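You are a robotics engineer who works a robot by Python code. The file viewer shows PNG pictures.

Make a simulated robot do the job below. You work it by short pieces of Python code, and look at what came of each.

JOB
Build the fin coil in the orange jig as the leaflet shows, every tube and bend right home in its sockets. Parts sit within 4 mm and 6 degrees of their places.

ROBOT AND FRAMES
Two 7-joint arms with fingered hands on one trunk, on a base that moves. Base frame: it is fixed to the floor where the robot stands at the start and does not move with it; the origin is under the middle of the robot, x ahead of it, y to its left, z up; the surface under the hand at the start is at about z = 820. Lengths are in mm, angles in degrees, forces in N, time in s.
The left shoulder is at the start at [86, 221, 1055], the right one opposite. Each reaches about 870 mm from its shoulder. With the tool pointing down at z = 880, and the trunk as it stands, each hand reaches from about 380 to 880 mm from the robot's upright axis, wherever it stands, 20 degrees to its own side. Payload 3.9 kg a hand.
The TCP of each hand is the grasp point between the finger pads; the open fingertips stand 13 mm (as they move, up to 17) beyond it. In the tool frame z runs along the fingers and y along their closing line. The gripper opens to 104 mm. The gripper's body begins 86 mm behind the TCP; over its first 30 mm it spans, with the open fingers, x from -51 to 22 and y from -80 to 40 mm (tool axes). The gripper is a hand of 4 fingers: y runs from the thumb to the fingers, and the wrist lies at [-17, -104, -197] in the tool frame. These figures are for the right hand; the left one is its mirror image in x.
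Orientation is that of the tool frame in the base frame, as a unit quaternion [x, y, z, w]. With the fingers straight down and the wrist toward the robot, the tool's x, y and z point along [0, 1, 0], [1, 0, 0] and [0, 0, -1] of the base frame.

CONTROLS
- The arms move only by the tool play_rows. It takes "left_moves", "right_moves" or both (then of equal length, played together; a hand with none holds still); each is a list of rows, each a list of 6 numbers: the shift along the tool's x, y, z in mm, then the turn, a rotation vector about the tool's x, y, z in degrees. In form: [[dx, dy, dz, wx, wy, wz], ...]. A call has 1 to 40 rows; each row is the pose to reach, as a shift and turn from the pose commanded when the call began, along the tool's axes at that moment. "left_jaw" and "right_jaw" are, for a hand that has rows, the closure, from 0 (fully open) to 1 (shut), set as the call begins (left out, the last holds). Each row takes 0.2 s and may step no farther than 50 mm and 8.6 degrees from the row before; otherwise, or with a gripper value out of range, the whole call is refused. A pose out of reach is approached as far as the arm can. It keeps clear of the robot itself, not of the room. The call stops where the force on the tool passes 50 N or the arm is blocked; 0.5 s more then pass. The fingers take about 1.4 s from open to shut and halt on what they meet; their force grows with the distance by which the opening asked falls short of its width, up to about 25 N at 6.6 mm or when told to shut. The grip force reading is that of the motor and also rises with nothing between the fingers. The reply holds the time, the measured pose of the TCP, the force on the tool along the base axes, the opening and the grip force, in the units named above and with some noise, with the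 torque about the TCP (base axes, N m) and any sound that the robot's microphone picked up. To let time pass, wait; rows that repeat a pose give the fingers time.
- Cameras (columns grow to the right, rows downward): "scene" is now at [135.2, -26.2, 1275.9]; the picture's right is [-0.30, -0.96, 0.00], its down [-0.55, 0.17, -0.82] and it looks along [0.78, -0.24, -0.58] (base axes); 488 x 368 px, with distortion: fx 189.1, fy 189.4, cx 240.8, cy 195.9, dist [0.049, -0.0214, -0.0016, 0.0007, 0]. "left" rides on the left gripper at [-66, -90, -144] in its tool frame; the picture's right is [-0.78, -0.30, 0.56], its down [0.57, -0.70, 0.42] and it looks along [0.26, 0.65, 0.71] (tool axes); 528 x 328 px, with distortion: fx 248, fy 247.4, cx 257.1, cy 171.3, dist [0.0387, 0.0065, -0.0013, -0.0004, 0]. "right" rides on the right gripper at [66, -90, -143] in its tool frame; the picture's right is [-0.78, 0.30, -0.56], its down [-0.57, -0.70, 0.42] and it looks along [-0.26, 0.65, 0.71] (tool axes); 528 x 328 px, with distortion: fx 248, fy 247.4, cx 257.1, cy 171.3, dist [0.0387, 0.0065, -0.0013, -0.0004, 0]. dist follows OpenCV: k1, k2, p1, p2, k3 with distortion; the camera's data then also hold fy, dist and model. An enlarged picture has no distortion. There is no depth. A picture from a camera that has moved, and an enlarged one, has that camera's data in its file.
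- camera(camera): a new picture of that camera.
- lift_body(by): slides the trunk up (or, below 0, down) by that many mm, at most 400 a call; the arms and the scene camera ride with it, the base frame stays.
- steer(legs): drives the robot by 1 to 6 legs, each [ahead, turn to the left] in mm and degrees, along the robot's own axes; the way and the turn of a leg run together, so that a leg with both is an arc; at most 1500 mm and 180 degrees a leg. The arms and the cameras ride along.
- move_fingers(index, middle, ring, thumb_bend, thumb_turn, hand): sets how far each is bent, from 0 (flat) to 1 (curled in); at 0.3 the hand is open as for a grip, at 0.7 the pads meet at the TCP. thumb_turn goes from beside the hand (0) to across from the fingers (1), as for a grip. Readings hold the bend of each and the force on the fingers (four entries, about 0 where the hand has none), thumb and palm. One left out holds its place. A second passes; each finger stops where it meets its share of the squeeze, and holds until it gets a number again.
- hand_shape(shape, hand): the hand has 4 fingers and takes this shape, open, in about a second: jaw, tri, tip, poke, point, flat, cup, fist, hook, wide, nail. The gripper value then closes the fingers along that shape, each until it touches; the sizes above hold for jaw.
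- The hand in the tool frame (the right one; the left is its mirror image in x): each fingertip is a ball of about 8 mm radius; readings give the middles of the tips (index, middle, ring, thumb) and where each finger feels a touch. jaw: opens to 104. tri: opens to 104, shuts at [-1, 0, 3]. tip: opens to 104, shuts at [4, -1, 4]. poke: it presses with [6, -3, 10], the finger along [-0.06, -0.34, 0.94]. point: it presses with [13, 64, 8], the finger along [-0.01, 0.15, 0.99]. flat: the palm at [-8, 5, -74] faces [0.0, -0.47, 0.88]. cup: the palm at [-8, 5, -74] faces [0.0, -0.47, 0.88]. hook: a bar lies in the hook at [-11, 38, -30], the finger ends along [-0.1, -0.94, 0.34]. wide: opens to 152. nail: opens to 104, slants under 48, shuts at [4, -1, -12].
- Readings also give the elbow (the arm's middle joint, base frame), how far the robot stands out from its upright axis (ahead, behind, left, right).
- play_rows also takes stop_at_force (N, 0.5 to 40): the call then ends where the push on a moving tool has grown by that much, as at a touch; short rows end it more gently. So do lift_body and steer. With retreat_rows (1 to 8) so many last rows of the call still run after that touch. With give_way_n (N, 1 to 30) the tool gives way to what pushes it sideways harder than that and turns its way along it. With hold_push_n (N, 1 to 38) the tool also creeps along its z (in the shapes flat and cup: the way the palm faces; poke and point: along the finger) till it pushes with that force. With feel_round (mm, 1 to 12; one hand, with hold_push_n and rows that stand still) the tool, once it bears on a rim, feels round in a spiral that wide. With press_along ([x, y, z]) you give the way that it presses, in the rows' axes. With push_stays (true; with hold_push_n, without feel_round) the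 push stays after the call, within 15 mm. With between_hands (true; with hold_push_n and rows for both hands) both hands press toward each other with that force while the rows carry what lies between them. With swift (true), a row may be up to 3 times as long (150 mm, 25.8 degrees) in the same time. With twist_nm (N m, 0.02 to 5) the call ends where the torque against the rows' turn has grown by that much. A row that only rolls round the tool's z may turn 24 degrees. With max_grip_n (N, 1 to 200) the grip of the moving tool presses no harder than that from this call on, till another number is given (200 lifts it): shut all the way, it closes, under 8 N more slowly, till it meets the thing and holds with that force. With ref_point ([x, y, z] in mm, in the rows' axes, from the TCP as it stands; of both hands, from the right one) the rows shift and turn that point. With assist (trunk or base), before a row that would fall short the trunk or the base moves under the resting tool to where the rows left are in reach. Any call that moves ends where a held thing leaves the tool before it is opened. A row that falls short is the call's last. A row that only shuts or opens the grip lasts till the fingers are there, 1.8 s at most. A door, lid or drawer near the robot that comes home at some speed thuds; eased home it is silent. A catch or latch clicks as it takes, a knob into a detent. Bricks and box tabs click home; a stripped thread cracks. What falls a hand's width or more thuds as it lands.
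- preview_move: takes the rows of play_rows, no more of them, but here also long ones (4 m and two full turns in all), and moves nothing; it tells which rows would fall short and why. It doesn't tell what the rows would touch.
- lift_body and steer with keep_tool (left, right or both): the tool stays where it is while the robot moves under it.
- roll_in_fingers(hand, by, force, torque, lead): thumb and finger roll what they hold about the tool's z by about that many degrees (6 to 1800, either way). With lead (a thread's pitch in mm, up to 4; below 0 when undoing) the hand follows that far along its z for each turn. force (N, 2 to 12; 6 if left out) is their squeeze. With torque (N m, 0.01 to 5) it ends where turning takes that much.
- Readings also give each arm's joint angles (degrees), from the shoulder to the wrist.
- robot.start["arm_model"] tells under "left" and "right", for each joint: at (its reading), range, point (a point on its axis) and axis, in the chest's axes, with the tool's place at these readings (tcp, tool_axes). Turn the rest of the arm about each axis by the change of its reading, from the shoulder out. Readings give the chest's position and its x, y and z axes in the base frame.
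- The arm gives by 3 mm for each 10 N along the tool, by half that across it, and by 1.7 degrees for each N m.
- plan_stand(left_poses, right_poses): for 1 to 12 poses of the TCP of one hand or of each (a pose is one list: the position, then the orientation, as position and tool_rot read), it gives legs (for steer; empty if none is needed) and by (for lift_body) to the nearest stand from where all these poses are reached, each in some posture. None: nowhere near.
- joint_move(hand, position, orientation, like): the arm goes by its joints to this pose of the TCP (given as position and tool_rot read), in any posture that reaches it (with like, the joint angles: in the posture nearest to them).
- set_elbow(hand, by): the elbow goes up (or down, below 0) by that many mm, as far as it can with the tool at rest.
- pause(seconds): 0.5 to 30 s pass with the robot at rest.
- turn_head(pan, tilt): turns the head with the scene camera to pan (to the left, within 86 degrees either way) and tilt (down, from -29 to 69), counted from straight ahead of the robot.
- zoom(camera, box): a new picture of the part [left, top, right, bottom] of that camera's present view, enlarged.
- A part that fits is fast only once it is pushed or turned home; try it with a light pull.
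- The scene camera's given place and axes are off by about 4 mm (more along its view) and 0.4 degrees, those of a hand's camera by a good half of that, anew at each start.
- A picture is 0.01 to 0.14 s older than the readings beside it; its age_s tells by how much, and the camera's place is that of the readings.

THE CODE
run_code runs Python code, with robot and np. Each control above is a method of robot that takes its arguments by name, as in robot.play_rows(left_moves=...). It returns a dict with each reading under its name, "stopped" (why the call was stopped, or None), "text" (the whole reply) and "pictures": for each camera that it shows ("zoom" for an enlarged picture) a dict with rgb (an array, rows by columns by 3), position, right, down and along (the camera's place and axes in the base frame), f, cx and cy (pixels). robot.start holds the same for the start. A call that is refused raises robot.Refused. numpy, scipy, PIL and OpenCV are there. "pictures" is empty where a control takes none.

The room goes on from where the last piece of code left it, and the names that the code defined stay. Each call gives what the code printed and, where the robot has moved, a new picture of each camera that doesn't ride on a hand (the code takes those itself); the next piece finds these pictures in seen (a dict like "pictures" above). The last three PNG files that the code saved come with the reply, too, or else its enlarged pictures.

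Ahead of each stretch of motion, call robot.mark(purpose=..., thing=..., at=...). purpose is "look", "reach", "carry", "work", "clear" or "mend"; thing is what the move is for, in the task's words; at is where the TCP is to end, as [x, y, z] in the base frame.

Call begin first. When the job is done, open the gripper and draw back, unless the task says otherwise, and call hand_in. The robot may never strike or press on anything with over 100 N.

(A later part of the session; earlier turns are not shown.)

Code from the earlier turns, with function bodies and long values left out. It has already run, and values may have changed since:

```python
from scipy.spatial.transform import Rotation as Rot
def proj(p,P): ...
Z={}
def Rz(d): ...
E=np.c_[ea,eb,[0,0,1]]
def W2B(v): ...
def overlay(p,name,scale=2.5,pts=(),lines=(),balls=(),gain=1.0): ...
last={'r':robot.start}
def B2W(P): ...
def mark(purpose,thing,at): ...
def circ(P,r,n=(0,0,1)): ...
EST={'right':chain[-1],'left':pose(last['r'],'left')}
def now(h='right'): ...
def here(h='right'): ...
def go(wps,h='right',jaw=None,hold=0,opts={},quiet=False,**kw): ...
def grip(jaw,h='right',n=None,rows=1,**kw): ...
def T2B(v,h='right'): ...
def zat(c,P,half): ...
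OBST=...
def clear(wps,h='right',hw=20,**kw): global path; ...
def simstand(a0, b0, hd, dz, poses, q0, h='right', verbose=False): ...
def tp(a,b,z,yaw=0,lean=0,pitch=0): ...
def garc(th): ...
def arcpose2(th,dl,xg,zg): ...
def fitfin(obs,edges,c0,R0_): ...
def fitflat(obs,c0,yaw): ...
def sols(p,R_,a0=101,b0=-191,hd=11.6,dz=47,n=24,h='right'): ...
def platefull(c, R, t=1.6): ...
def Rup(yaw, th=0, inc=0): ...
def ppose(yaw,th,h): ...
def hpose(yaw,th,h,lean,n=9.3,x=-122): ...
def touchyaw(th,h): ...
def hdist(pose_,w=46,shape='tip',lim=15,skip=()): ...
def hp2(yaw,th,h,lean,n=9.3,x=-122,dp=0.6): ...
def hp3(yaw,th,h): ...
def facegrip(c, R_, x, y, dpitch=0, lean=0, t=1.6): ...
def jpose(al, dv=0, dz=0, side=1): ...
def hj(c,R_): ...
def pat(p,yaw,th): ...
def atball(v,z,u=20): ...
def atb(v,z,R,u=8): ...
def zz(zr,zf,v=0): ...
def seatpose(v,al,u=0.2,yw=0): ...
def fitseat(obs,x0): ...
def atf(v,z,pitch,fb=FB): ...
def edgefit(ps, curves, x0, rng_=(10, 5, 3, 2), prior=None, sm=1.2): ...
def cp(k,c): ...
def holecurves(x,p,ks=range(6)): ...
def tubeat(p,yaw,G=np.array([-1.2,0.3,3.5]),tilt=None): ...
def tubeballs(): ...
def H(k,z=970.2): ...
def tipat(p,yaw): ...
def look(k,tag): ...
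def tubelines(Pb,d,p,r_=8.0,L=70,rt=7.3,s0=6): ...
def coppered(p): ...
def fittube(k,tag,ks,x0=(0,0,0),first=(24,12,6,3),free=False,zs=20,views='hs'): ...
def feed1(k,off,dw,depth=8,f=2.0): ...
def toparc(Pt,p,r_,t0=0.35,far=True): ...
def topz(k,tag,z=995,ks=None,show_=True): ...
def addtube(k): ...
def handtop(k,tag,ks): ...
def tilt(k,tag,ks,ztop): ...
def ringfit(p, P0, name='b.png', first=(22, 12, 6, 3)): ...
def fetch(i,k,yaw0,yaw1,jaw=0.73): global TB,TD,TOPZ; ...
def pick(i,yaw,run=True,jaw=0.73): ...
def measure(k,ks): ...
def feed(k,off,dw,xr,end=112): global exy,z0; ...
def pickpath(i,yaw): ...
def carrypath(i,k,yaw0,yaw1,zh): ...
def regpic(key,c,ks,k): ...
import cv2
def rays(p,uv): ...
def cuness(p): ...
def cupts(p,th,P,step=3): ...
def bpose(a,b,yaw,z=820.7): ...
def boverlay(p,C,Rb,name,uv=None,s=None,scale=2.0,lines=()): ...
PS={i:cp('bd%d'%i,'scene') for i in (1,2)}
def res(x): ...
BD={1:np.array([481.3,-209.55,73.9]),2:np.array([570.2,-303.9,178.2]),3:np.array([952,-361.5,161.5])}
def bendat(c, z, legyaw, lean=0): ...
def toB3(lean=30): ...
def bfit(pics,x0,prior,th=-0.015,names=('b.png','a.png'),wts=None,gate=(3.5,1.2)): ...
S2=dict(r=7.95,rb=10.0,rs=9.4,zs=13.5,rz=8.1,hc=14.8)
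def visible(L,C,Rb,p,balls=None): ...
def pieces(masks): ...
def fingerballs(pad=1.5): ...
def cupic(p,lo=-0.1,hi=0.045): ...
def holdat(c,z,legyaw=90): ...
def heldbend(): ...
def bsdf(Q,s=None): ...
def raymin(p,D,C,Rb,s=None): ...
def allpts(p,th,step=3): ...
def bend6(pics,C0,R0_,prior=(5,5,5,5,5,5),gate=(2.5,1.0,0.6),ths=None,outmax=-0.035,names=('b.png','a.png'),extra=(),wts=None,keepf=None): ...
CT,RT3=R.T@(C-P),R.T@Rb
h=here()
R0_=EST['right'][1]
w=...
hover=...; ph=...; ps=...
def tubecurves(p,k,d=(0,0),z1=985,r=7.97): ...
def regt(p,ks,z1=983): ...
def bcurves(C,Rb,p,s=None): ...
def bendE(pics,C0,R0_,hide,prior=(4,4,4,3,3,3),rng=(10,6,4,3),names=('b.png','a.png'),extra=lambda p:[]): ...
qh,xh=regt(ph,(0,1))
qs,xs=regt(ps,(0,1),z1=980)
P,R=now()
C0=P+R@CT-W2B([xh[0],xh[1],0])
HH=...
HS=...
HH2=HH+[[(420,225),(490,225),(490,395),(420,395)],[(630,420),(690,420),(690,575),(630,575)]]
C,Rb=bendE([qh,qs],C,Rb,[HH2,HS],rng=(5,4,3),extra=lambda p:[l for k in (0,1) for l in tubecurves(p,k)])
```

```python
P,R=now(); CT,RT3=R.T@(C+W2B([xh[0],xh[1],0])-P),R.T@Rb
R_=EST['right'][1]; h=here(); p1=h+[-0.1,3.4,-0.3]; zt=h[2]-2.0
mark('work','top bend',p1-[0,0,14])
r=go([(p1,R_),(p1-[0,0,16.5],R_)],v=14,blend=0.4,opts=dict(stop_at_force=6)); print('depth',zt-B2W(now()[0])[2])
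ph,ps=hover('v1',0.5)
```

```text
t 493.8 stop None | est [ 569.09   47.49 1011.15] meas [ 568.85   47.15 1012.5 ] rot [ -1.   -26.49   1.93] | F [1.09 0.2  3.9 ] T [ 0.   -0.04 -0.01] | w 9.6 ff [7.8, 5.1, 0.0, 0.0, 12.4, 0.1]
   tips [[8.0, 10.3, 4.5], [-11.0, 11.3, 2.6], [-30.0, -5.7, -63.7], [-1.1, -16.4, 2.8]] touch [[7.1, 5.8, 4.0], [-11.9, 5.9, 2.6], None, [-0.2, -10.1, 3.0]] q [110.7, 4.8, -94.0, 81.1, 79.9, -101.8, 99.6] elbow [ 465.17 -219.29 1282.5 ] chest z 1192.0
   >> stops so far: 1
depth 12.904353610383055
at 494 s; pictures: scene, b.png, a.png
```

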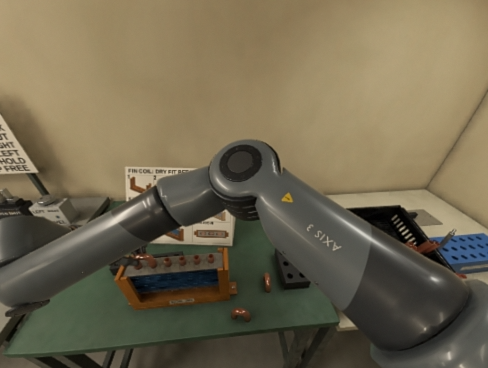

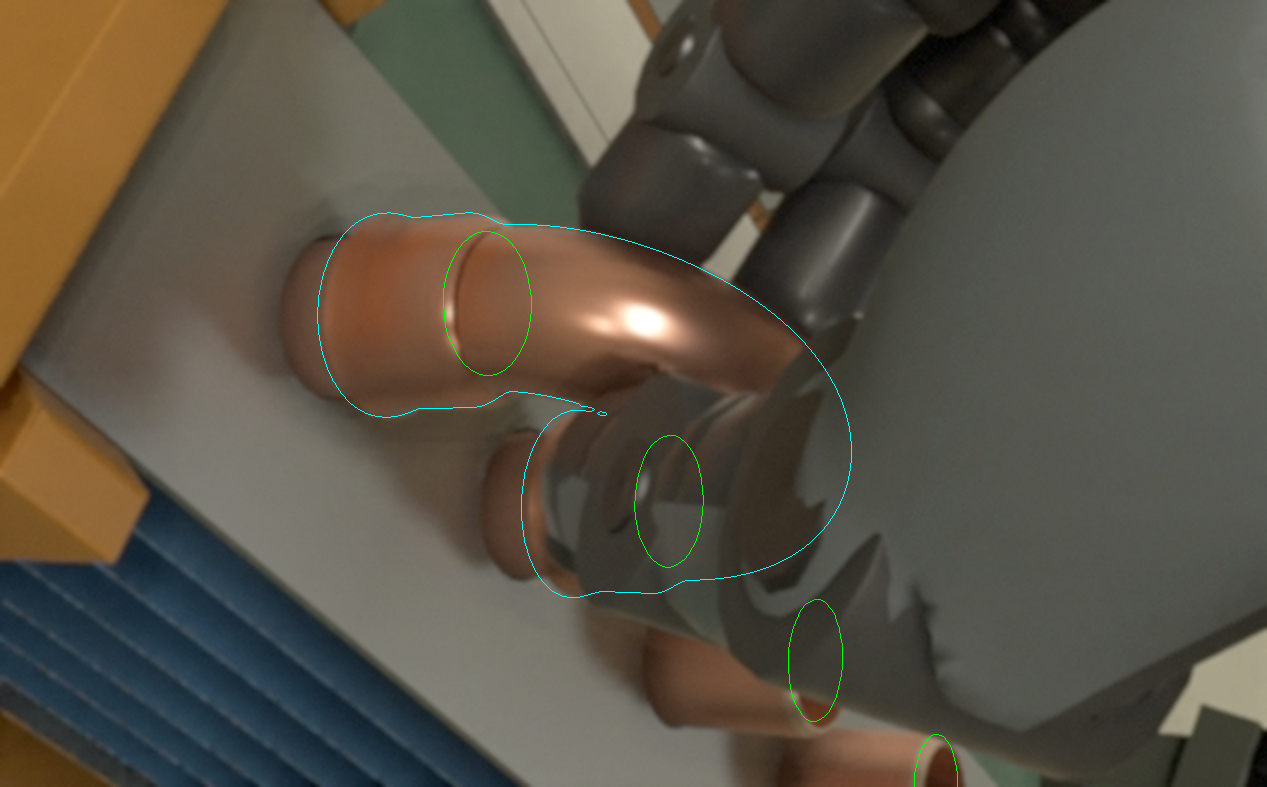

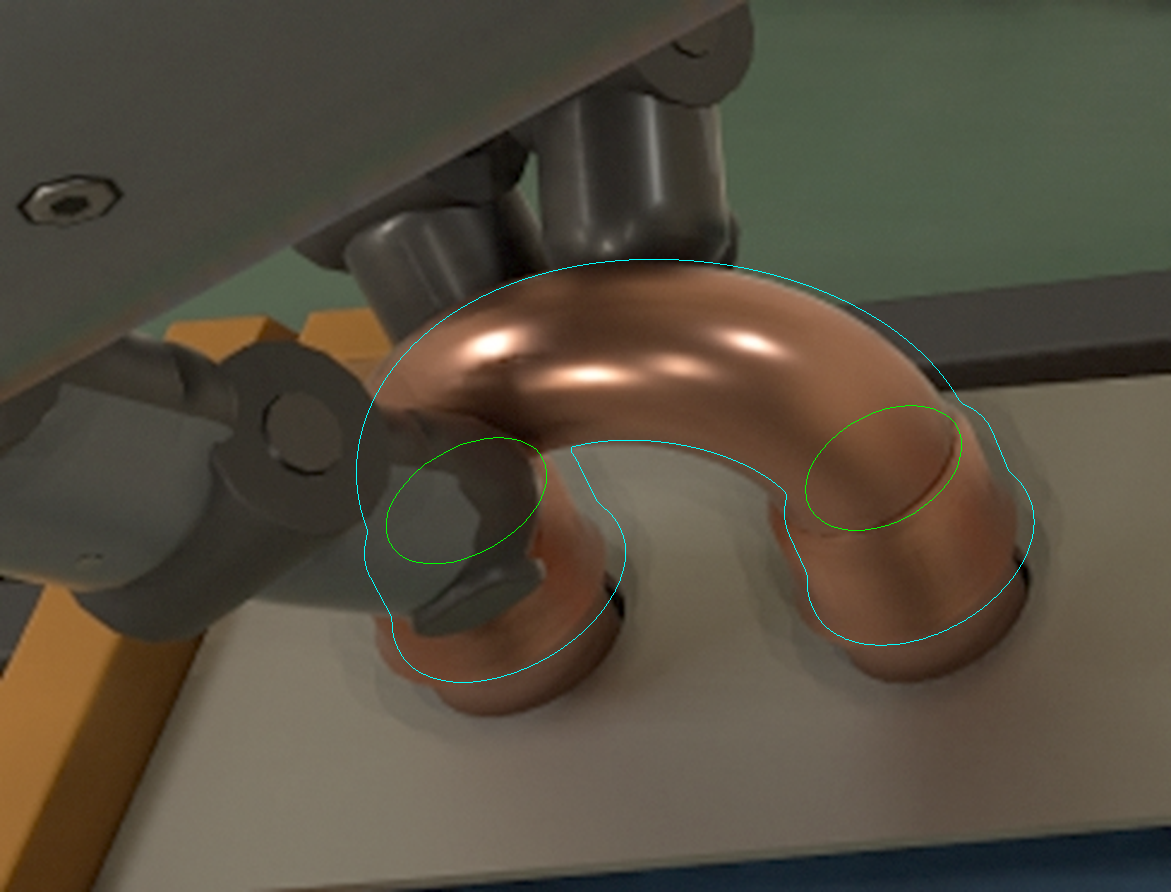

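```python
def regb(p,ks):
    q=cupic(p,-0.02,0.2)
    x,e=edgefit([q],lambda x,q:[tubecurves(q,k,x)[2] for k in ks],[0,0],(12,7,4,3),prior=(5,5)); print('reg',x.round(2),round(e,2))
    p=dict(p); p['position']=p['position']-W2B([x[0],x[1],0]); return p,x
def rimz(ph,ps,k,HH,HS,z=978.5):
    qh,xh=regb(ph,(k,k+1)); qs,xs=regb(ps,(k,k+1))
    C,Rb=bendE([qh,qs],W2B(H(k+.5,z)),E@Rz(90),[HH,HS],prior=(1,1,4,1,1,1),rng=(8,5,3),extra=lambda p:[tubecurves(p,j)[2] for j in (k,k+1)])
    for j,s in ((k,19),(k+1,-19)): print(j,(B2W(C+Rb[:,0]*s)-H(j,990.8)).round(2))
HH=[[(545,420),(670,360),(760,385),(800,335),(1267,200),(1267,790),(770,690),(575,600),(535,510)],[(570,225),(720,280),(815,350),(870,200),(590,140)]]
HS=[[(0,250),(380,380),(470,400),(550,445),(550,600),(440,650),(330,620),(0,700)],[(340,390),(340,210),(760,210),(760,290),(560,310),(420,380)]]
rimz(ph,ps,0,HH,HS)
r=go([(here()-[0,0,2.2],EST['right'][1])],v=8,opts=dict(stop_at_force=7))
ph,ps=hover('v2',0.5); rimz(ph,ps,0,HH,HS)
```

```text
reg [-0.08 -0.69] 0.25
reg [-1.09 -0.03] 0.25
shift [-0.5   0.72  0.65 -0.22  0.27  0.96] err 0.42 C [567.4   35.49 979.15] x [-0.02  1.   -0.  ] z [0.01 0.   1.  ]
0 [ -0.82   0.72 -11.72]
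1 [ -0.18   0.72 -11.57]
t 494.7 stop None | est [ 568.73   47.41 1010.28] meas [ 567.6    47.53 1010.6 ] rot [ -1.07 -26.47   1.95] | F [-0.47 -1.28  8.3 ] T [ 0.02 -0.   -0.02] | w 9.7 ff [8.1, 5.6, 0.0, 0.0, 13.4, 0.1]
   tips [[8.0, 10.3, 4.5], [-11.0, 11.3, 2.6], [-30.0, -5.7, -63.7], [-1.1, -16.4, 2.8]] touch [[7.0, 5.5, 4.2], [-10.9, 5.5, 1.9], None, [-1.1, -9.7, 2.8]] q [110.7, 4.8, -94.1, 81.1, 79.8, -101.8, 99.6] elbow [ 465.17 -219.29 1282.5 ] chest z 1191.9
   >> stops so far: 1
reg [-0.92 -0.38] 0.27
reg [-1.04  0.1 ] 0.24
shift [-0.27  0.61  0.64 -0.1   0.28  1.4 ] err 0.36 C [567.64  35.39 979.14] x [-0.02  1.   -0.  ] z [0.01 0.   1.  ]
0 [ -0.73   0.61 -11.69]
1 [  0.2    0.62 -11.63]
at 495 s; pictures: scene, b.png, a.png
```

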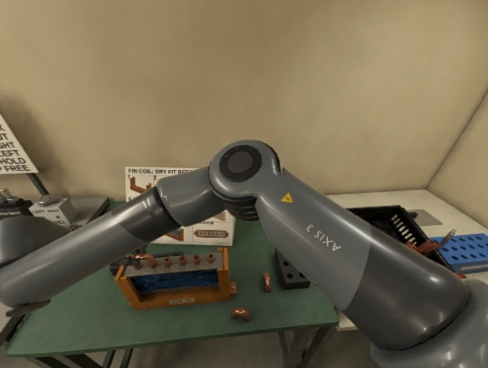

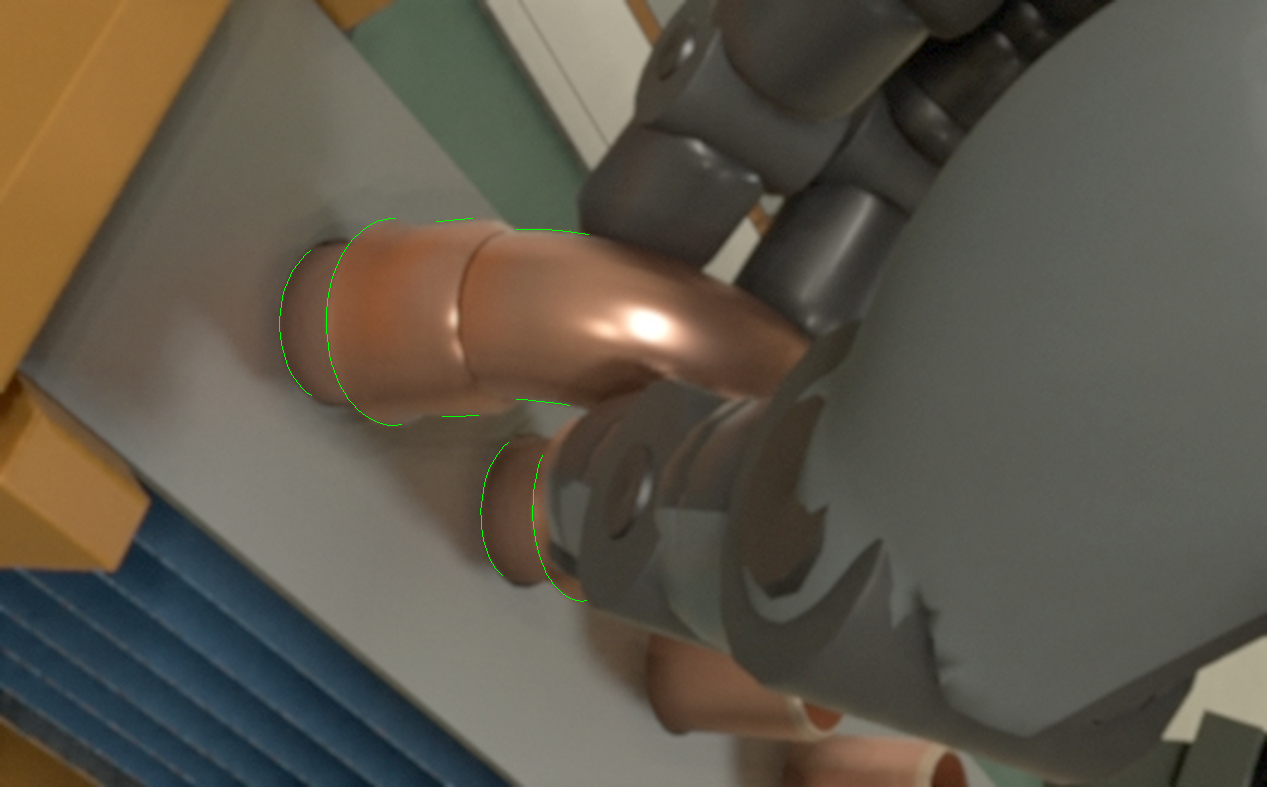

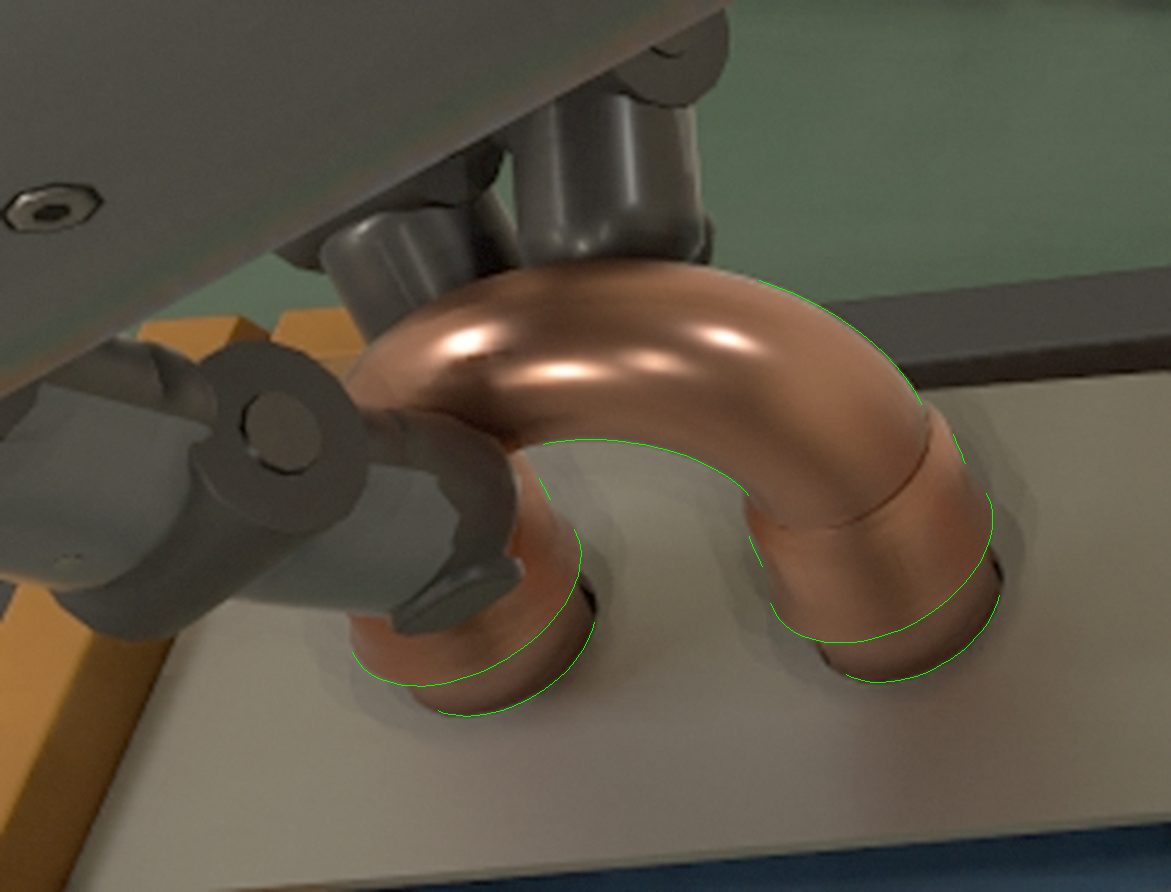

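```python
def addbend(k): OBST['top%d'%k]=(H(k+.5,999.5),np.array([9,27,20.5]),np.eye(3))
addbend(0); GB=np.array([-1.8,-1.3,20.8])
C,Rb=bend6([PS[2]],*bpose(571,-304.1,178.1),prior=(5,5,.03,.05,.05,5),names=('t.png',)); BD[2]=np.r_[B2W(C)[:2],np.degrees(np.arctan2(*B2W(Rb[:,0])[1::-1]))%360]
C,Rb=bend6([PS[1]],*bpose(481.9,-209.6,74),prior=(5,5,.03,.05,.05,5),names=('t.png',)); BD[1]=np.r_[B2W(C)[:2],np.degrees(np.arctan2(*B2W(Rb[:,0])[1::-1]))%360]
print(BD)
def toB2(lean):
    h=here(); R0_=EST['right'][1]; g=bendat(BD[2],820.6,BD[2][2],lean)
    return [(h+[0,6,32],R0_),tp(600,-120,1040,36,20),tp(612,-275,985,72,lean),(g[0]+[0,0,45],g[1]),g]
for ln in (10,16):
    w=toB2(ln); print(clear(w,hw=30,v=240,w=41,lim=22,skip=('bend2',),blend=[12,50,50,22]))
    simstand(101,-191,11.6,145,w,last['r']['right_joint angles'],verbose=True)
```

```text
shift [-0.11 -0.05 -0.    0.01  0.   -0.11] err 0.103 n [198] C [ 570.89 -304.15  820.7 ] x [-1.    0.04  0.  ] z [ 0. -0.  1.]
shift [-0.15  0.02 -0.   -0.   -0.   -0.14] err 0.05 n [239] C [ 481.75 -209.58  820.7 ] x [ 0.28  0.96 -0.  ] z [-0.  0.  1.]
{1: array([ 481.75, -209.58,   73.86]), 2: array([ 570.89, -304.15,  177.99]), 3: array([ 951.9, -360.4,  163. ])}
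16 rows; near: {('top0', 'thumb'): (11.5, 0), ('top0', 'index'): (14.3, 0), ('top0', 'middle'): (13.5, 0), ('wallR', 'index'): (17.8, 9), ('rack', 'thumb'): (11.0, 15), ('table', 'index'): (20.7, 15)} | end q [  87.   93. -121.  136.   78.  -14.  -23.]
True
[ 569.   53. 1040.] 0.0 20 [ 123.    4. -101.   80.   93.  -95.   98.] [ 432. -205. 1331.]
[ 600. -120. 1040.] 0.0 10 [ 119.   57. -110.  134.   59.  -65.   80.] [ 467. -462. 1370.]
[ 612. -275.  985.] 0.0 5 [ 111.   97. -123.  139.   81.  -27.    1.] [ 361. -626. 1314.]
[ 566. -303.  900.] 0.0 5 [  93.   98. -117.  139.   91.  -21.  -32.] [ 357. -638. 1286.]
[ 566. -303.  855.] 0.0 8 [  79.   94. -112.  136.   79.  -17.  -25.] [ 376. -634. 1261.]
16 rows; near: {('top0', 'thumb'): (11.5, 0), ('top0', 'index'): (14.3, 0), ('top0', 'middle'): (13.5, 0), ('wallR', 'index'): (17.9, 9), ('rack', 'thumb'): (10.4, 15), ('table', 'index'): (19.2, 15)} | end q [  78.   95. -119.  137.   44.  -11.    0.]
True
[ 569.   53. 1040.] 0.0 20 [ 123.    4. -101.   80.   93.  -95.   98.] [ 432. -205. 1331.]
[ 600. -120. 1040.] 0.0 10 [ 119.   57. -110.  134.   59.  -65.   80.] [ 467. -462. 1370.]
[ 612. -275.  985.] 0.0 2 [ 108.   98. -123.  142.   63.  -28.   12.] [ 355. -631. 1307.]
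[ 563. -303.  899.] 0.0 1 [  89.  101. -120.  143.   67.  -17.  -17.] [ 344. -645. 1280.]
[ 563. -303.  854.] 0.0 6 [  72.   96. -112.  138.   48.  -13.   -4.] [ 363. -643. 1253.]
at 495 s; pictures: scene, t.png
```

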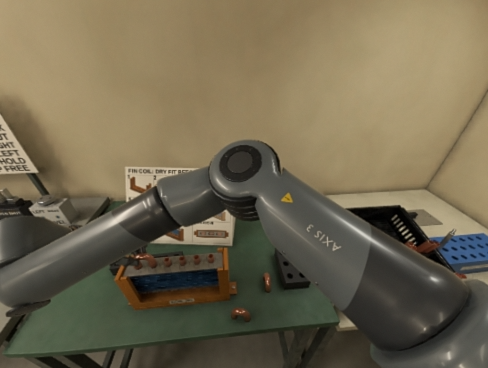

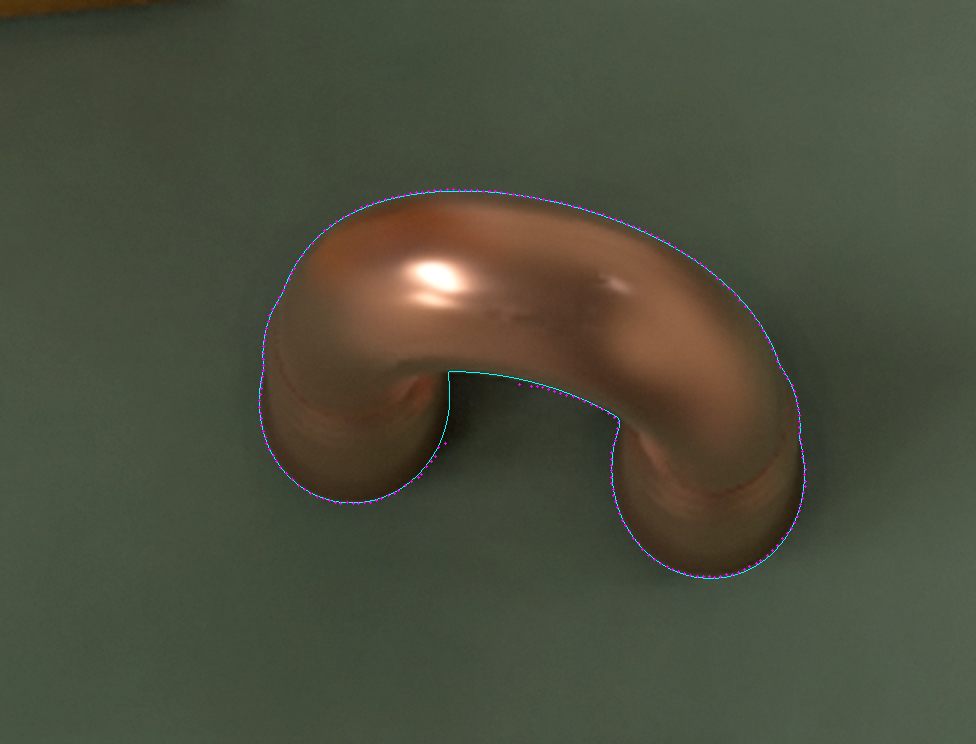

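```python
LEAN=7
mark('clear','top bend',here()+[0,6,34])
r=grip(0.67,rows=1)
h=here(); R0_=EST['right'][1]; g=bendat(BD[2],820.6,BD[2][2],LEAN)
w=[(h+[0,6,35],R0_),tp(602,-120,1042,36,18),tp(614,-278,988,72,LEAN),(g[0]+[0,0,45],g[1]),g]
if clear(w,hw=30,v=240,w=41,lim=15,skip=('bend2',),blend=[12,50,50,22]):
    mark('reach','top bend',g[0])
    r=go(w,v=240,w=41,blend=[12,50,50,22]); print('off',g[0]-here())
    Z['b2h']=zat('right',W2B([*BD[2][:2],842]),70); ph=cp('b2h','right'); Z['b2s']=zat('scene',W2B([*BD[2][:2],845]),20); ps=cp('b2s','scene')
    C,Rb=bend6([ph],*bpose(*BD[2]),prior=(5,5,.03,.05,.05,5),gate=(4,2,1,.6))
    P,R=now(); print('arch centre in tool',R.T@(C+Rb[:,2]*14-P),'wanted',GB)
    tips=r['right_fingertips']; overlay(ps,'a.png',2.0,gain=1.4,balls=[(T2B(tips[j]),8) for j in (0,1,3)])
```

```text
!! off estimate [0.34 0.81 4.08] [-0.05 -0.02  0.02]
t 497.1 stop None | est [ 569.72   48.44 1011.42] meas [ 569.14   47.96 1012.2 ] rot [ -1.08 -26.44   1.89] | F [ 0.09 -0.09  0.58] T [-0.    0.01 -0.03] | w 34.4 ff [0.1, 0.0, 0.0, 0.0, 0.0, 0.1]
   tips [[9.1, 25.4, 4.0], [-11.0, 24.8, 2.5], [-30.0, -6.5, -53.2], [-0.1, -26.5, 3.2]] touch None q [110.7, 4.8, -94.0, 81.1, 79.8, -101.8, 99.5] elbow [ 465.17 -219.29 1282.5 ] chest z 1191.1
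   >> stops so far: 1
16 rows; near: {('top0', 'thumb'): (10.6, 0), ('top0', 'middle'): (14.6, 0), ('rack', 'thumb'): (11.1, 15)} | end q [  86.   92. -116.  134.   93.  -18.  -34.]
!! off estimate [-2.19 -0.71 -4.43] [ 0.08  0.14 -0.11]
t 500.7 stop None | est [ 564.4  -303.63  851.01] meas [ 564.42 -303.41  850.6 ] rot [ -5.29  -5.37 -87.77] | F [-0.04 -0.22 -0.1 ] T [ 0.01 -0.01 -0.04] | w 34.0 ff [0.0, 0.1, 0.1, 0.0, 0.0, 0.0]
   tips [[9.1, 25.4, 4.0], [-11.0, 24.8, 2.5], [-30.0, -6.5, -53.2], [-0.1, -26.5, 3.2]] touch None q [85.7, 92.2, -116.4, 134.1, 92.7, -17.7, -33.4] elbow [ 387.19 -626.64 1266.4 ] chest z 1189.0
   >> stops so far: 1
off [2.22 0.93 4.02]
shift [ 0.88  0.66 -0.   -0.   -0.    0.81] err 0.109 n [163] C [ 571.77 -303.49  820.7 ] x [-1.    0.02 -0.  ] z [-0.  0.  1.]
arch centre in tool [-5.38  0.39 17.07] wanted [-1.8 -1.3 20.8]
at 501 s; pictures: scene, b.png, a.png
```

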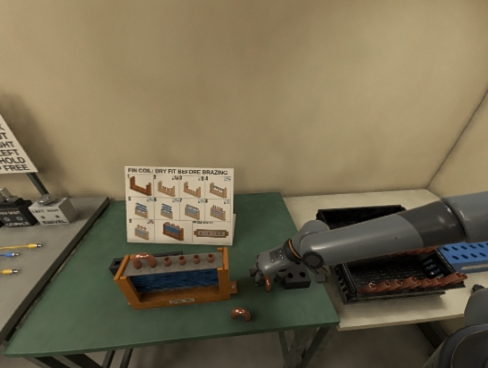

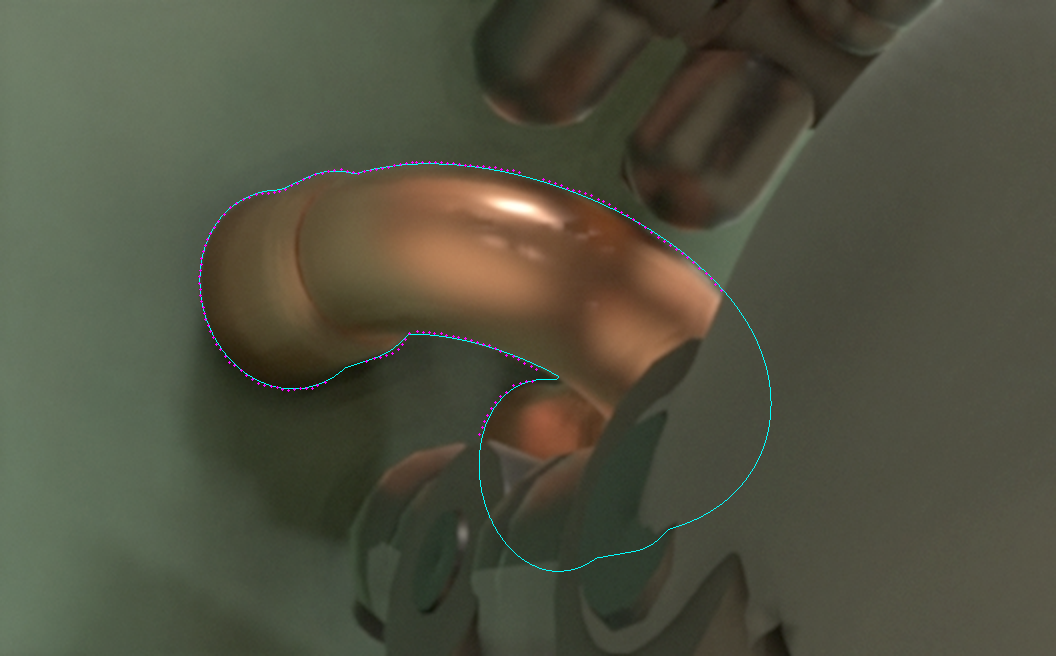

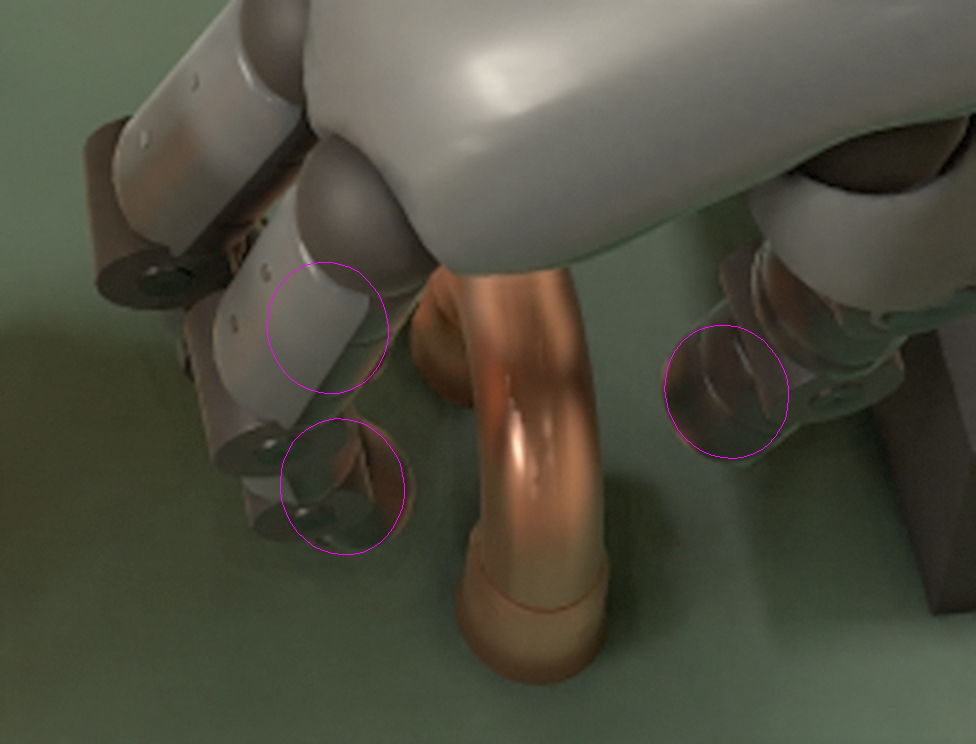

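```python
BD[2]=np.array([571.5,-303.7,178.5]); g=bendat(BD[2],820.6,BD[2][2],LEAN)
r=go([g],v=30); print('off',g[0]-here())
d=g[0]-here()
if abs(d[2])<1.3 and np.linalg.norm(d[:2])<2:
    r=grip(1.0,n=13,rows=3)
    Z['b2h3']=zat('right',W2B([*BD[2][:2],842]),70); ph=cp('b2h3','right'); Z['b2s3']=zat('scene',W2B([*BD[2][:2],845]),20); ps=cp('b2s3','scene')
    C,Rb=bend6([ph,ps],*bpose(*BD[2]),prior=(5,5,.3,2,2,5),gate=(4,2,1,.6))
    P,R=now(); CT,RT3=R.T@(C-P),R.T@Rb; print(CT)
```

```text
t 501.4 stop None | est [ 567.5  -302.55  855.19] meas [ 567.68 -302.8   855.2 ] rot [ -5.32  -5.44 -88.35] | F [-0.25  0.14  0.  ] T [-0.01  0.03  0.  ] | w 34.0 ff [0.0, 0.0, 0.0, 0.0, 0.0, 0.0]
   tips [[9.1, 25.4, 4.0], [-11.0, 24.8, 2.5], [-30.0, -6.5, -53.2], [-0.1, -26.5, 3.2]] touch None q [86.1, 92.2, -115.4, 133.7, 95.7, -18.8, -35.8] elbow [ 383.8  -627.49 1270.2 ] chest z 1188.9
   >> stops so far: 1
off [-0.29  0.26 -0.16]
t 503.3 stop None | est [ 567.47 -302.59  855.32] meas [ 567.31 -302.59  855.3 ] rot [ -5.27  -5.38 -88.33] | F [0.09 0.01 0.15] T [ 0.02 -0.01  0.01] | w 10.1 ff [8.3, 4.7, 0.0, 0.1, 12.9, 0.0]
   tips [[8.3, 12.1, 3.9], [-11.0, 12.5, 3.8], [-29.3, -7.0, -59.0], [-1.0, -14.5, 2.8]] touch [[7.9, 6.5, 3.6], [-11.1, 6.9, 3.2], None, [-1.5, -10.1, 3.3]] q [86.1, 92.2, -115.4, 133.7, 95.7, -18.8, -35.7] elbow [ 383.8  -627.49 1270.2 ] chest z 1188.9
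   >> stops so far: 1
shift [ 0.51 -1.2   0.7  -1.75 -1.47  2.44] err 0.184 n [124, 101] C [ 572.01 -304.9   821.4 ] x [-1.   -0.02 -0.03] z [-0.03  0.03  1.  ]
[-0.55 -2.2  34.22]
at 503 s; pictures: scene, b.png, a.png
```

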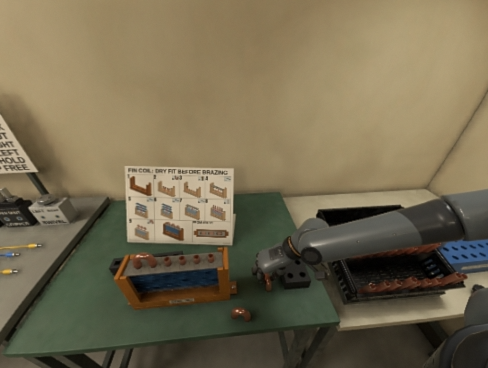

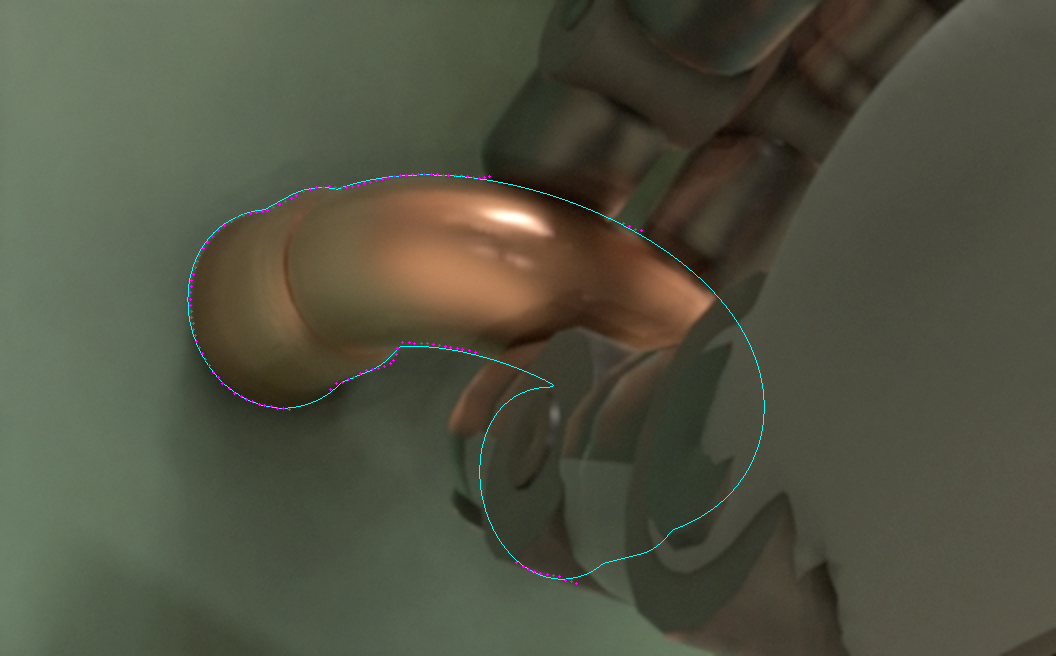

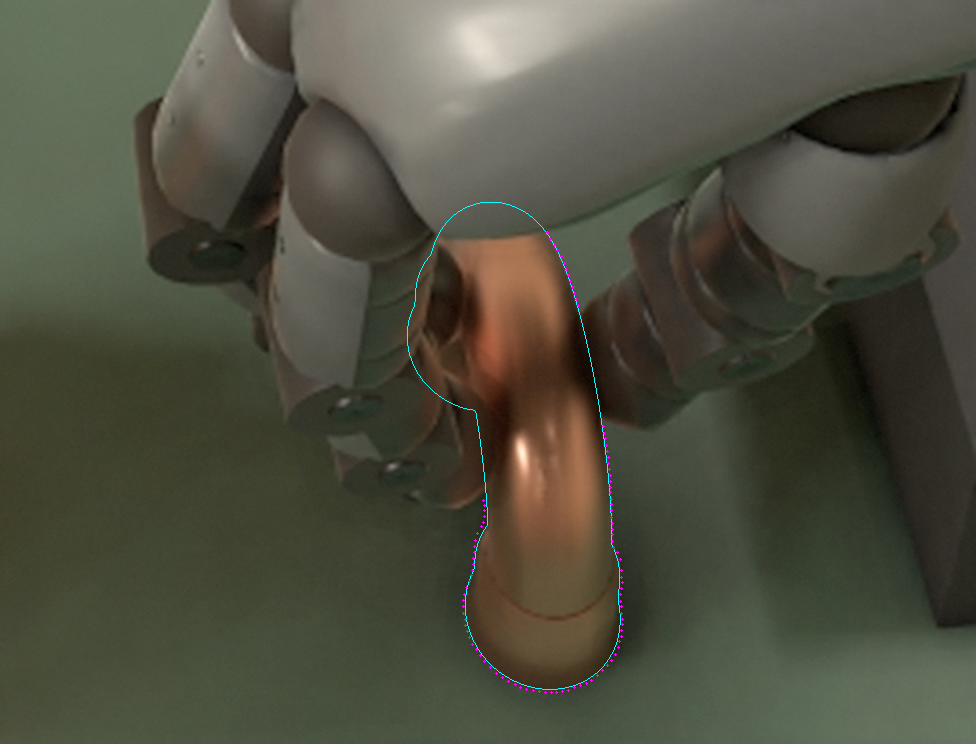

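```python
C,Rb=bend6([ph,ps],C,Rb if False else E@Rz(181),prior=(5,5,.2,1,.05,5),gate=(2,1,.6),names=('t.png','t.png'))
P,R=now(); CT,RT3=R.T@(C-P),R.T@Rb; print(CT)
OBST.pop('bend2',None); h=here(); R0_=EST['right'][1]
w=[(h+[0,0,45],R0_),holdat((618,-285),955,166),holdat((610,-160),1018,128),holdat(H(2.5)[:2]+[3,-6],1016),holdat(H(2.5),997.5)]; bl=[22,45,45,10]
if clear(w,hw=16,held=heldbend(),v=230,w=41,lim=22,skip=('table',),blend=bl):
    mark('carry','top bend',holdat(H(2.5),979)[0])
    r=go(w,v=230,w=41,blend=bl)
    ph,ps=hover('w0',2.5)
```

```text
shift [-0.3   0.02 -0.01 -1.76 -0.    0.13] err 0.166 n [123, 101] C [ 571.71 -304.87  821.39] x [-1.   -0.02  0.  ] z [-0.    0.03  1.  ]
[-0.25 -2.18 34.2 ]
16 rows; near: {('wallR', 'held'): (19.7, 7), ('in3', 'held'): (4.5, 15), ('in2', 'held'): (4.5, 15), ('top0', 'held'): (20.0, 15)} | end q [111.  35. -95. 118.  74. -89. 119.]
t 507.0 stop None | est [ 569.    -36.69 1030.93] meas [ 568.43  -36.09 1030.5 ] rot [-1.72 -6.7   2.67] | F [ 0.1   0.03 -0.8 ] T [ 0.02 -0.03  0.02] | w 10.1 ff [8.4, 4.4, 0.1, 0.0, 12.7, 0.1]
   tips [[8.3, 12.1, 3.9], [-10.6, 13.2, 3.1], [-30.3, -3.7, -65.0], [0.4, -14.9, 3.2]] touch [[7.9, 7.1, 4.0], [-10.9, 7.0, 2.9], None, [0.0, -8.8, 2.3]] q [109.7, 35.8, -93.9, 119.1, 72.0, -89.9, 118.7] elbow [ 502.98 -362.6  1323.5 ] chest z 1189.7
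   >> stops so far: 1
at 507 s; pictures: scene, t.png, b.png, a.png
```

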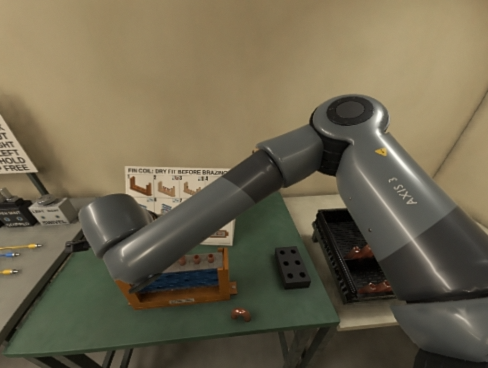

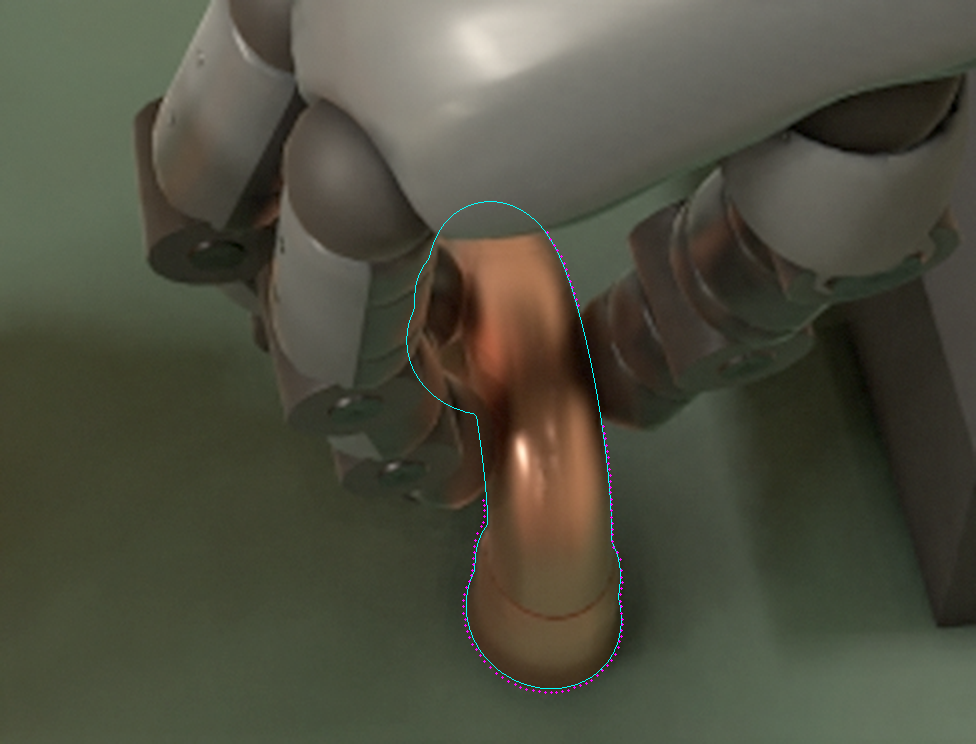

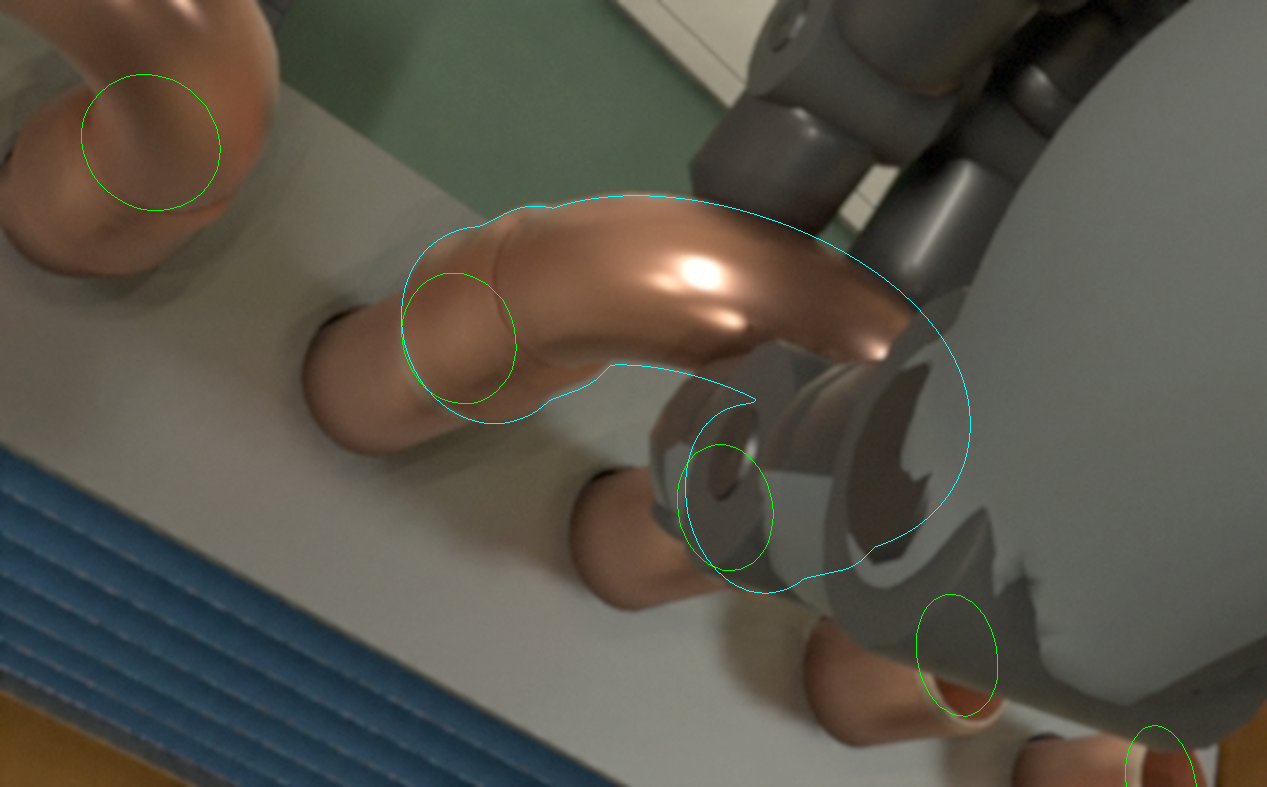

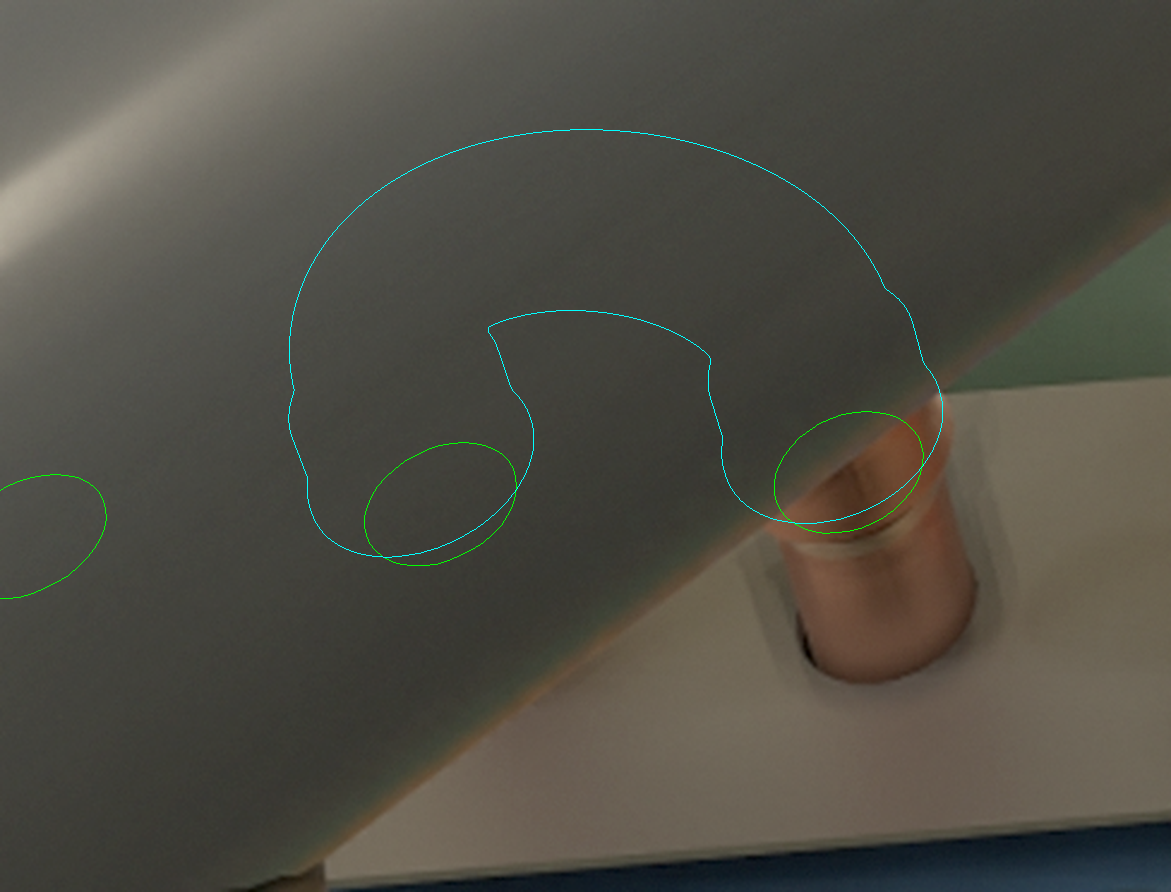

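```python
def regm(p,spec,z1=981):
    q=cupic(p,-0.02,0.2)
    x,e=edgefit([q],lambda x,q:[tubecurves(q,k,x,z1)[j] for k,js in spec for j in js],[0,0],(14,7,4,3),prior=(5,5)); print('reg',x.round(2),round(e,2))
    p=dict(p); p['position']=p['position']-W2B([x[0],x[1],0]); return p,x
qh,xh=regm(ph,[(2,(0,1,2)),(3,(2,))]); qs,xs=regm(ps,[(3,(0,1,2))])
P,R=now(); C0=P+R@CT-W2B([xh[0],xh[1],0])
HH=[[(645,430),(680,365),(790,335),(880,355),(920,305),(1267,200),(1267,790),(850,660),(700,620),(640,520)],[(685,170),(700,215),(830,255),(930,320),(1000,200),(720,100)]]
HS=[[(0,0),(1171,0),(1171,230),(945,400),(770,535),(300,890),(0,890)]]
C,Rb=bendE([qh,qs],C0+[0,0,-1],R@RT3,[HH,HS],prior=(4,4,4,2,2,2),rng=(7,5,3,3),extra=lambda p:[l for k in (2,3) for l in tubecurves(p,k,z1=981)])
for k,s in ((2,19),(3,-19)): print(k,(B2W(C+Rb[:,0]*s)-H(k,990.8)).round(2))
```

```text
reg [ 0.09 -0.76] 0.26
reg [-0.89 -0.43] 0.38
shift [ 0.51 -1.2  -1.2  -1.2   0.75 -3.02] err 0.4 C [568.17 -41.3  994.74] x [ 0.05  1.   -0.02] z [0.01 0.02 1.  ]
2 [ 1.22 -0.1   3.56]
3 [-0.69 -0.05  4.31]
at 507 s; pictures: b.png, a.png
```

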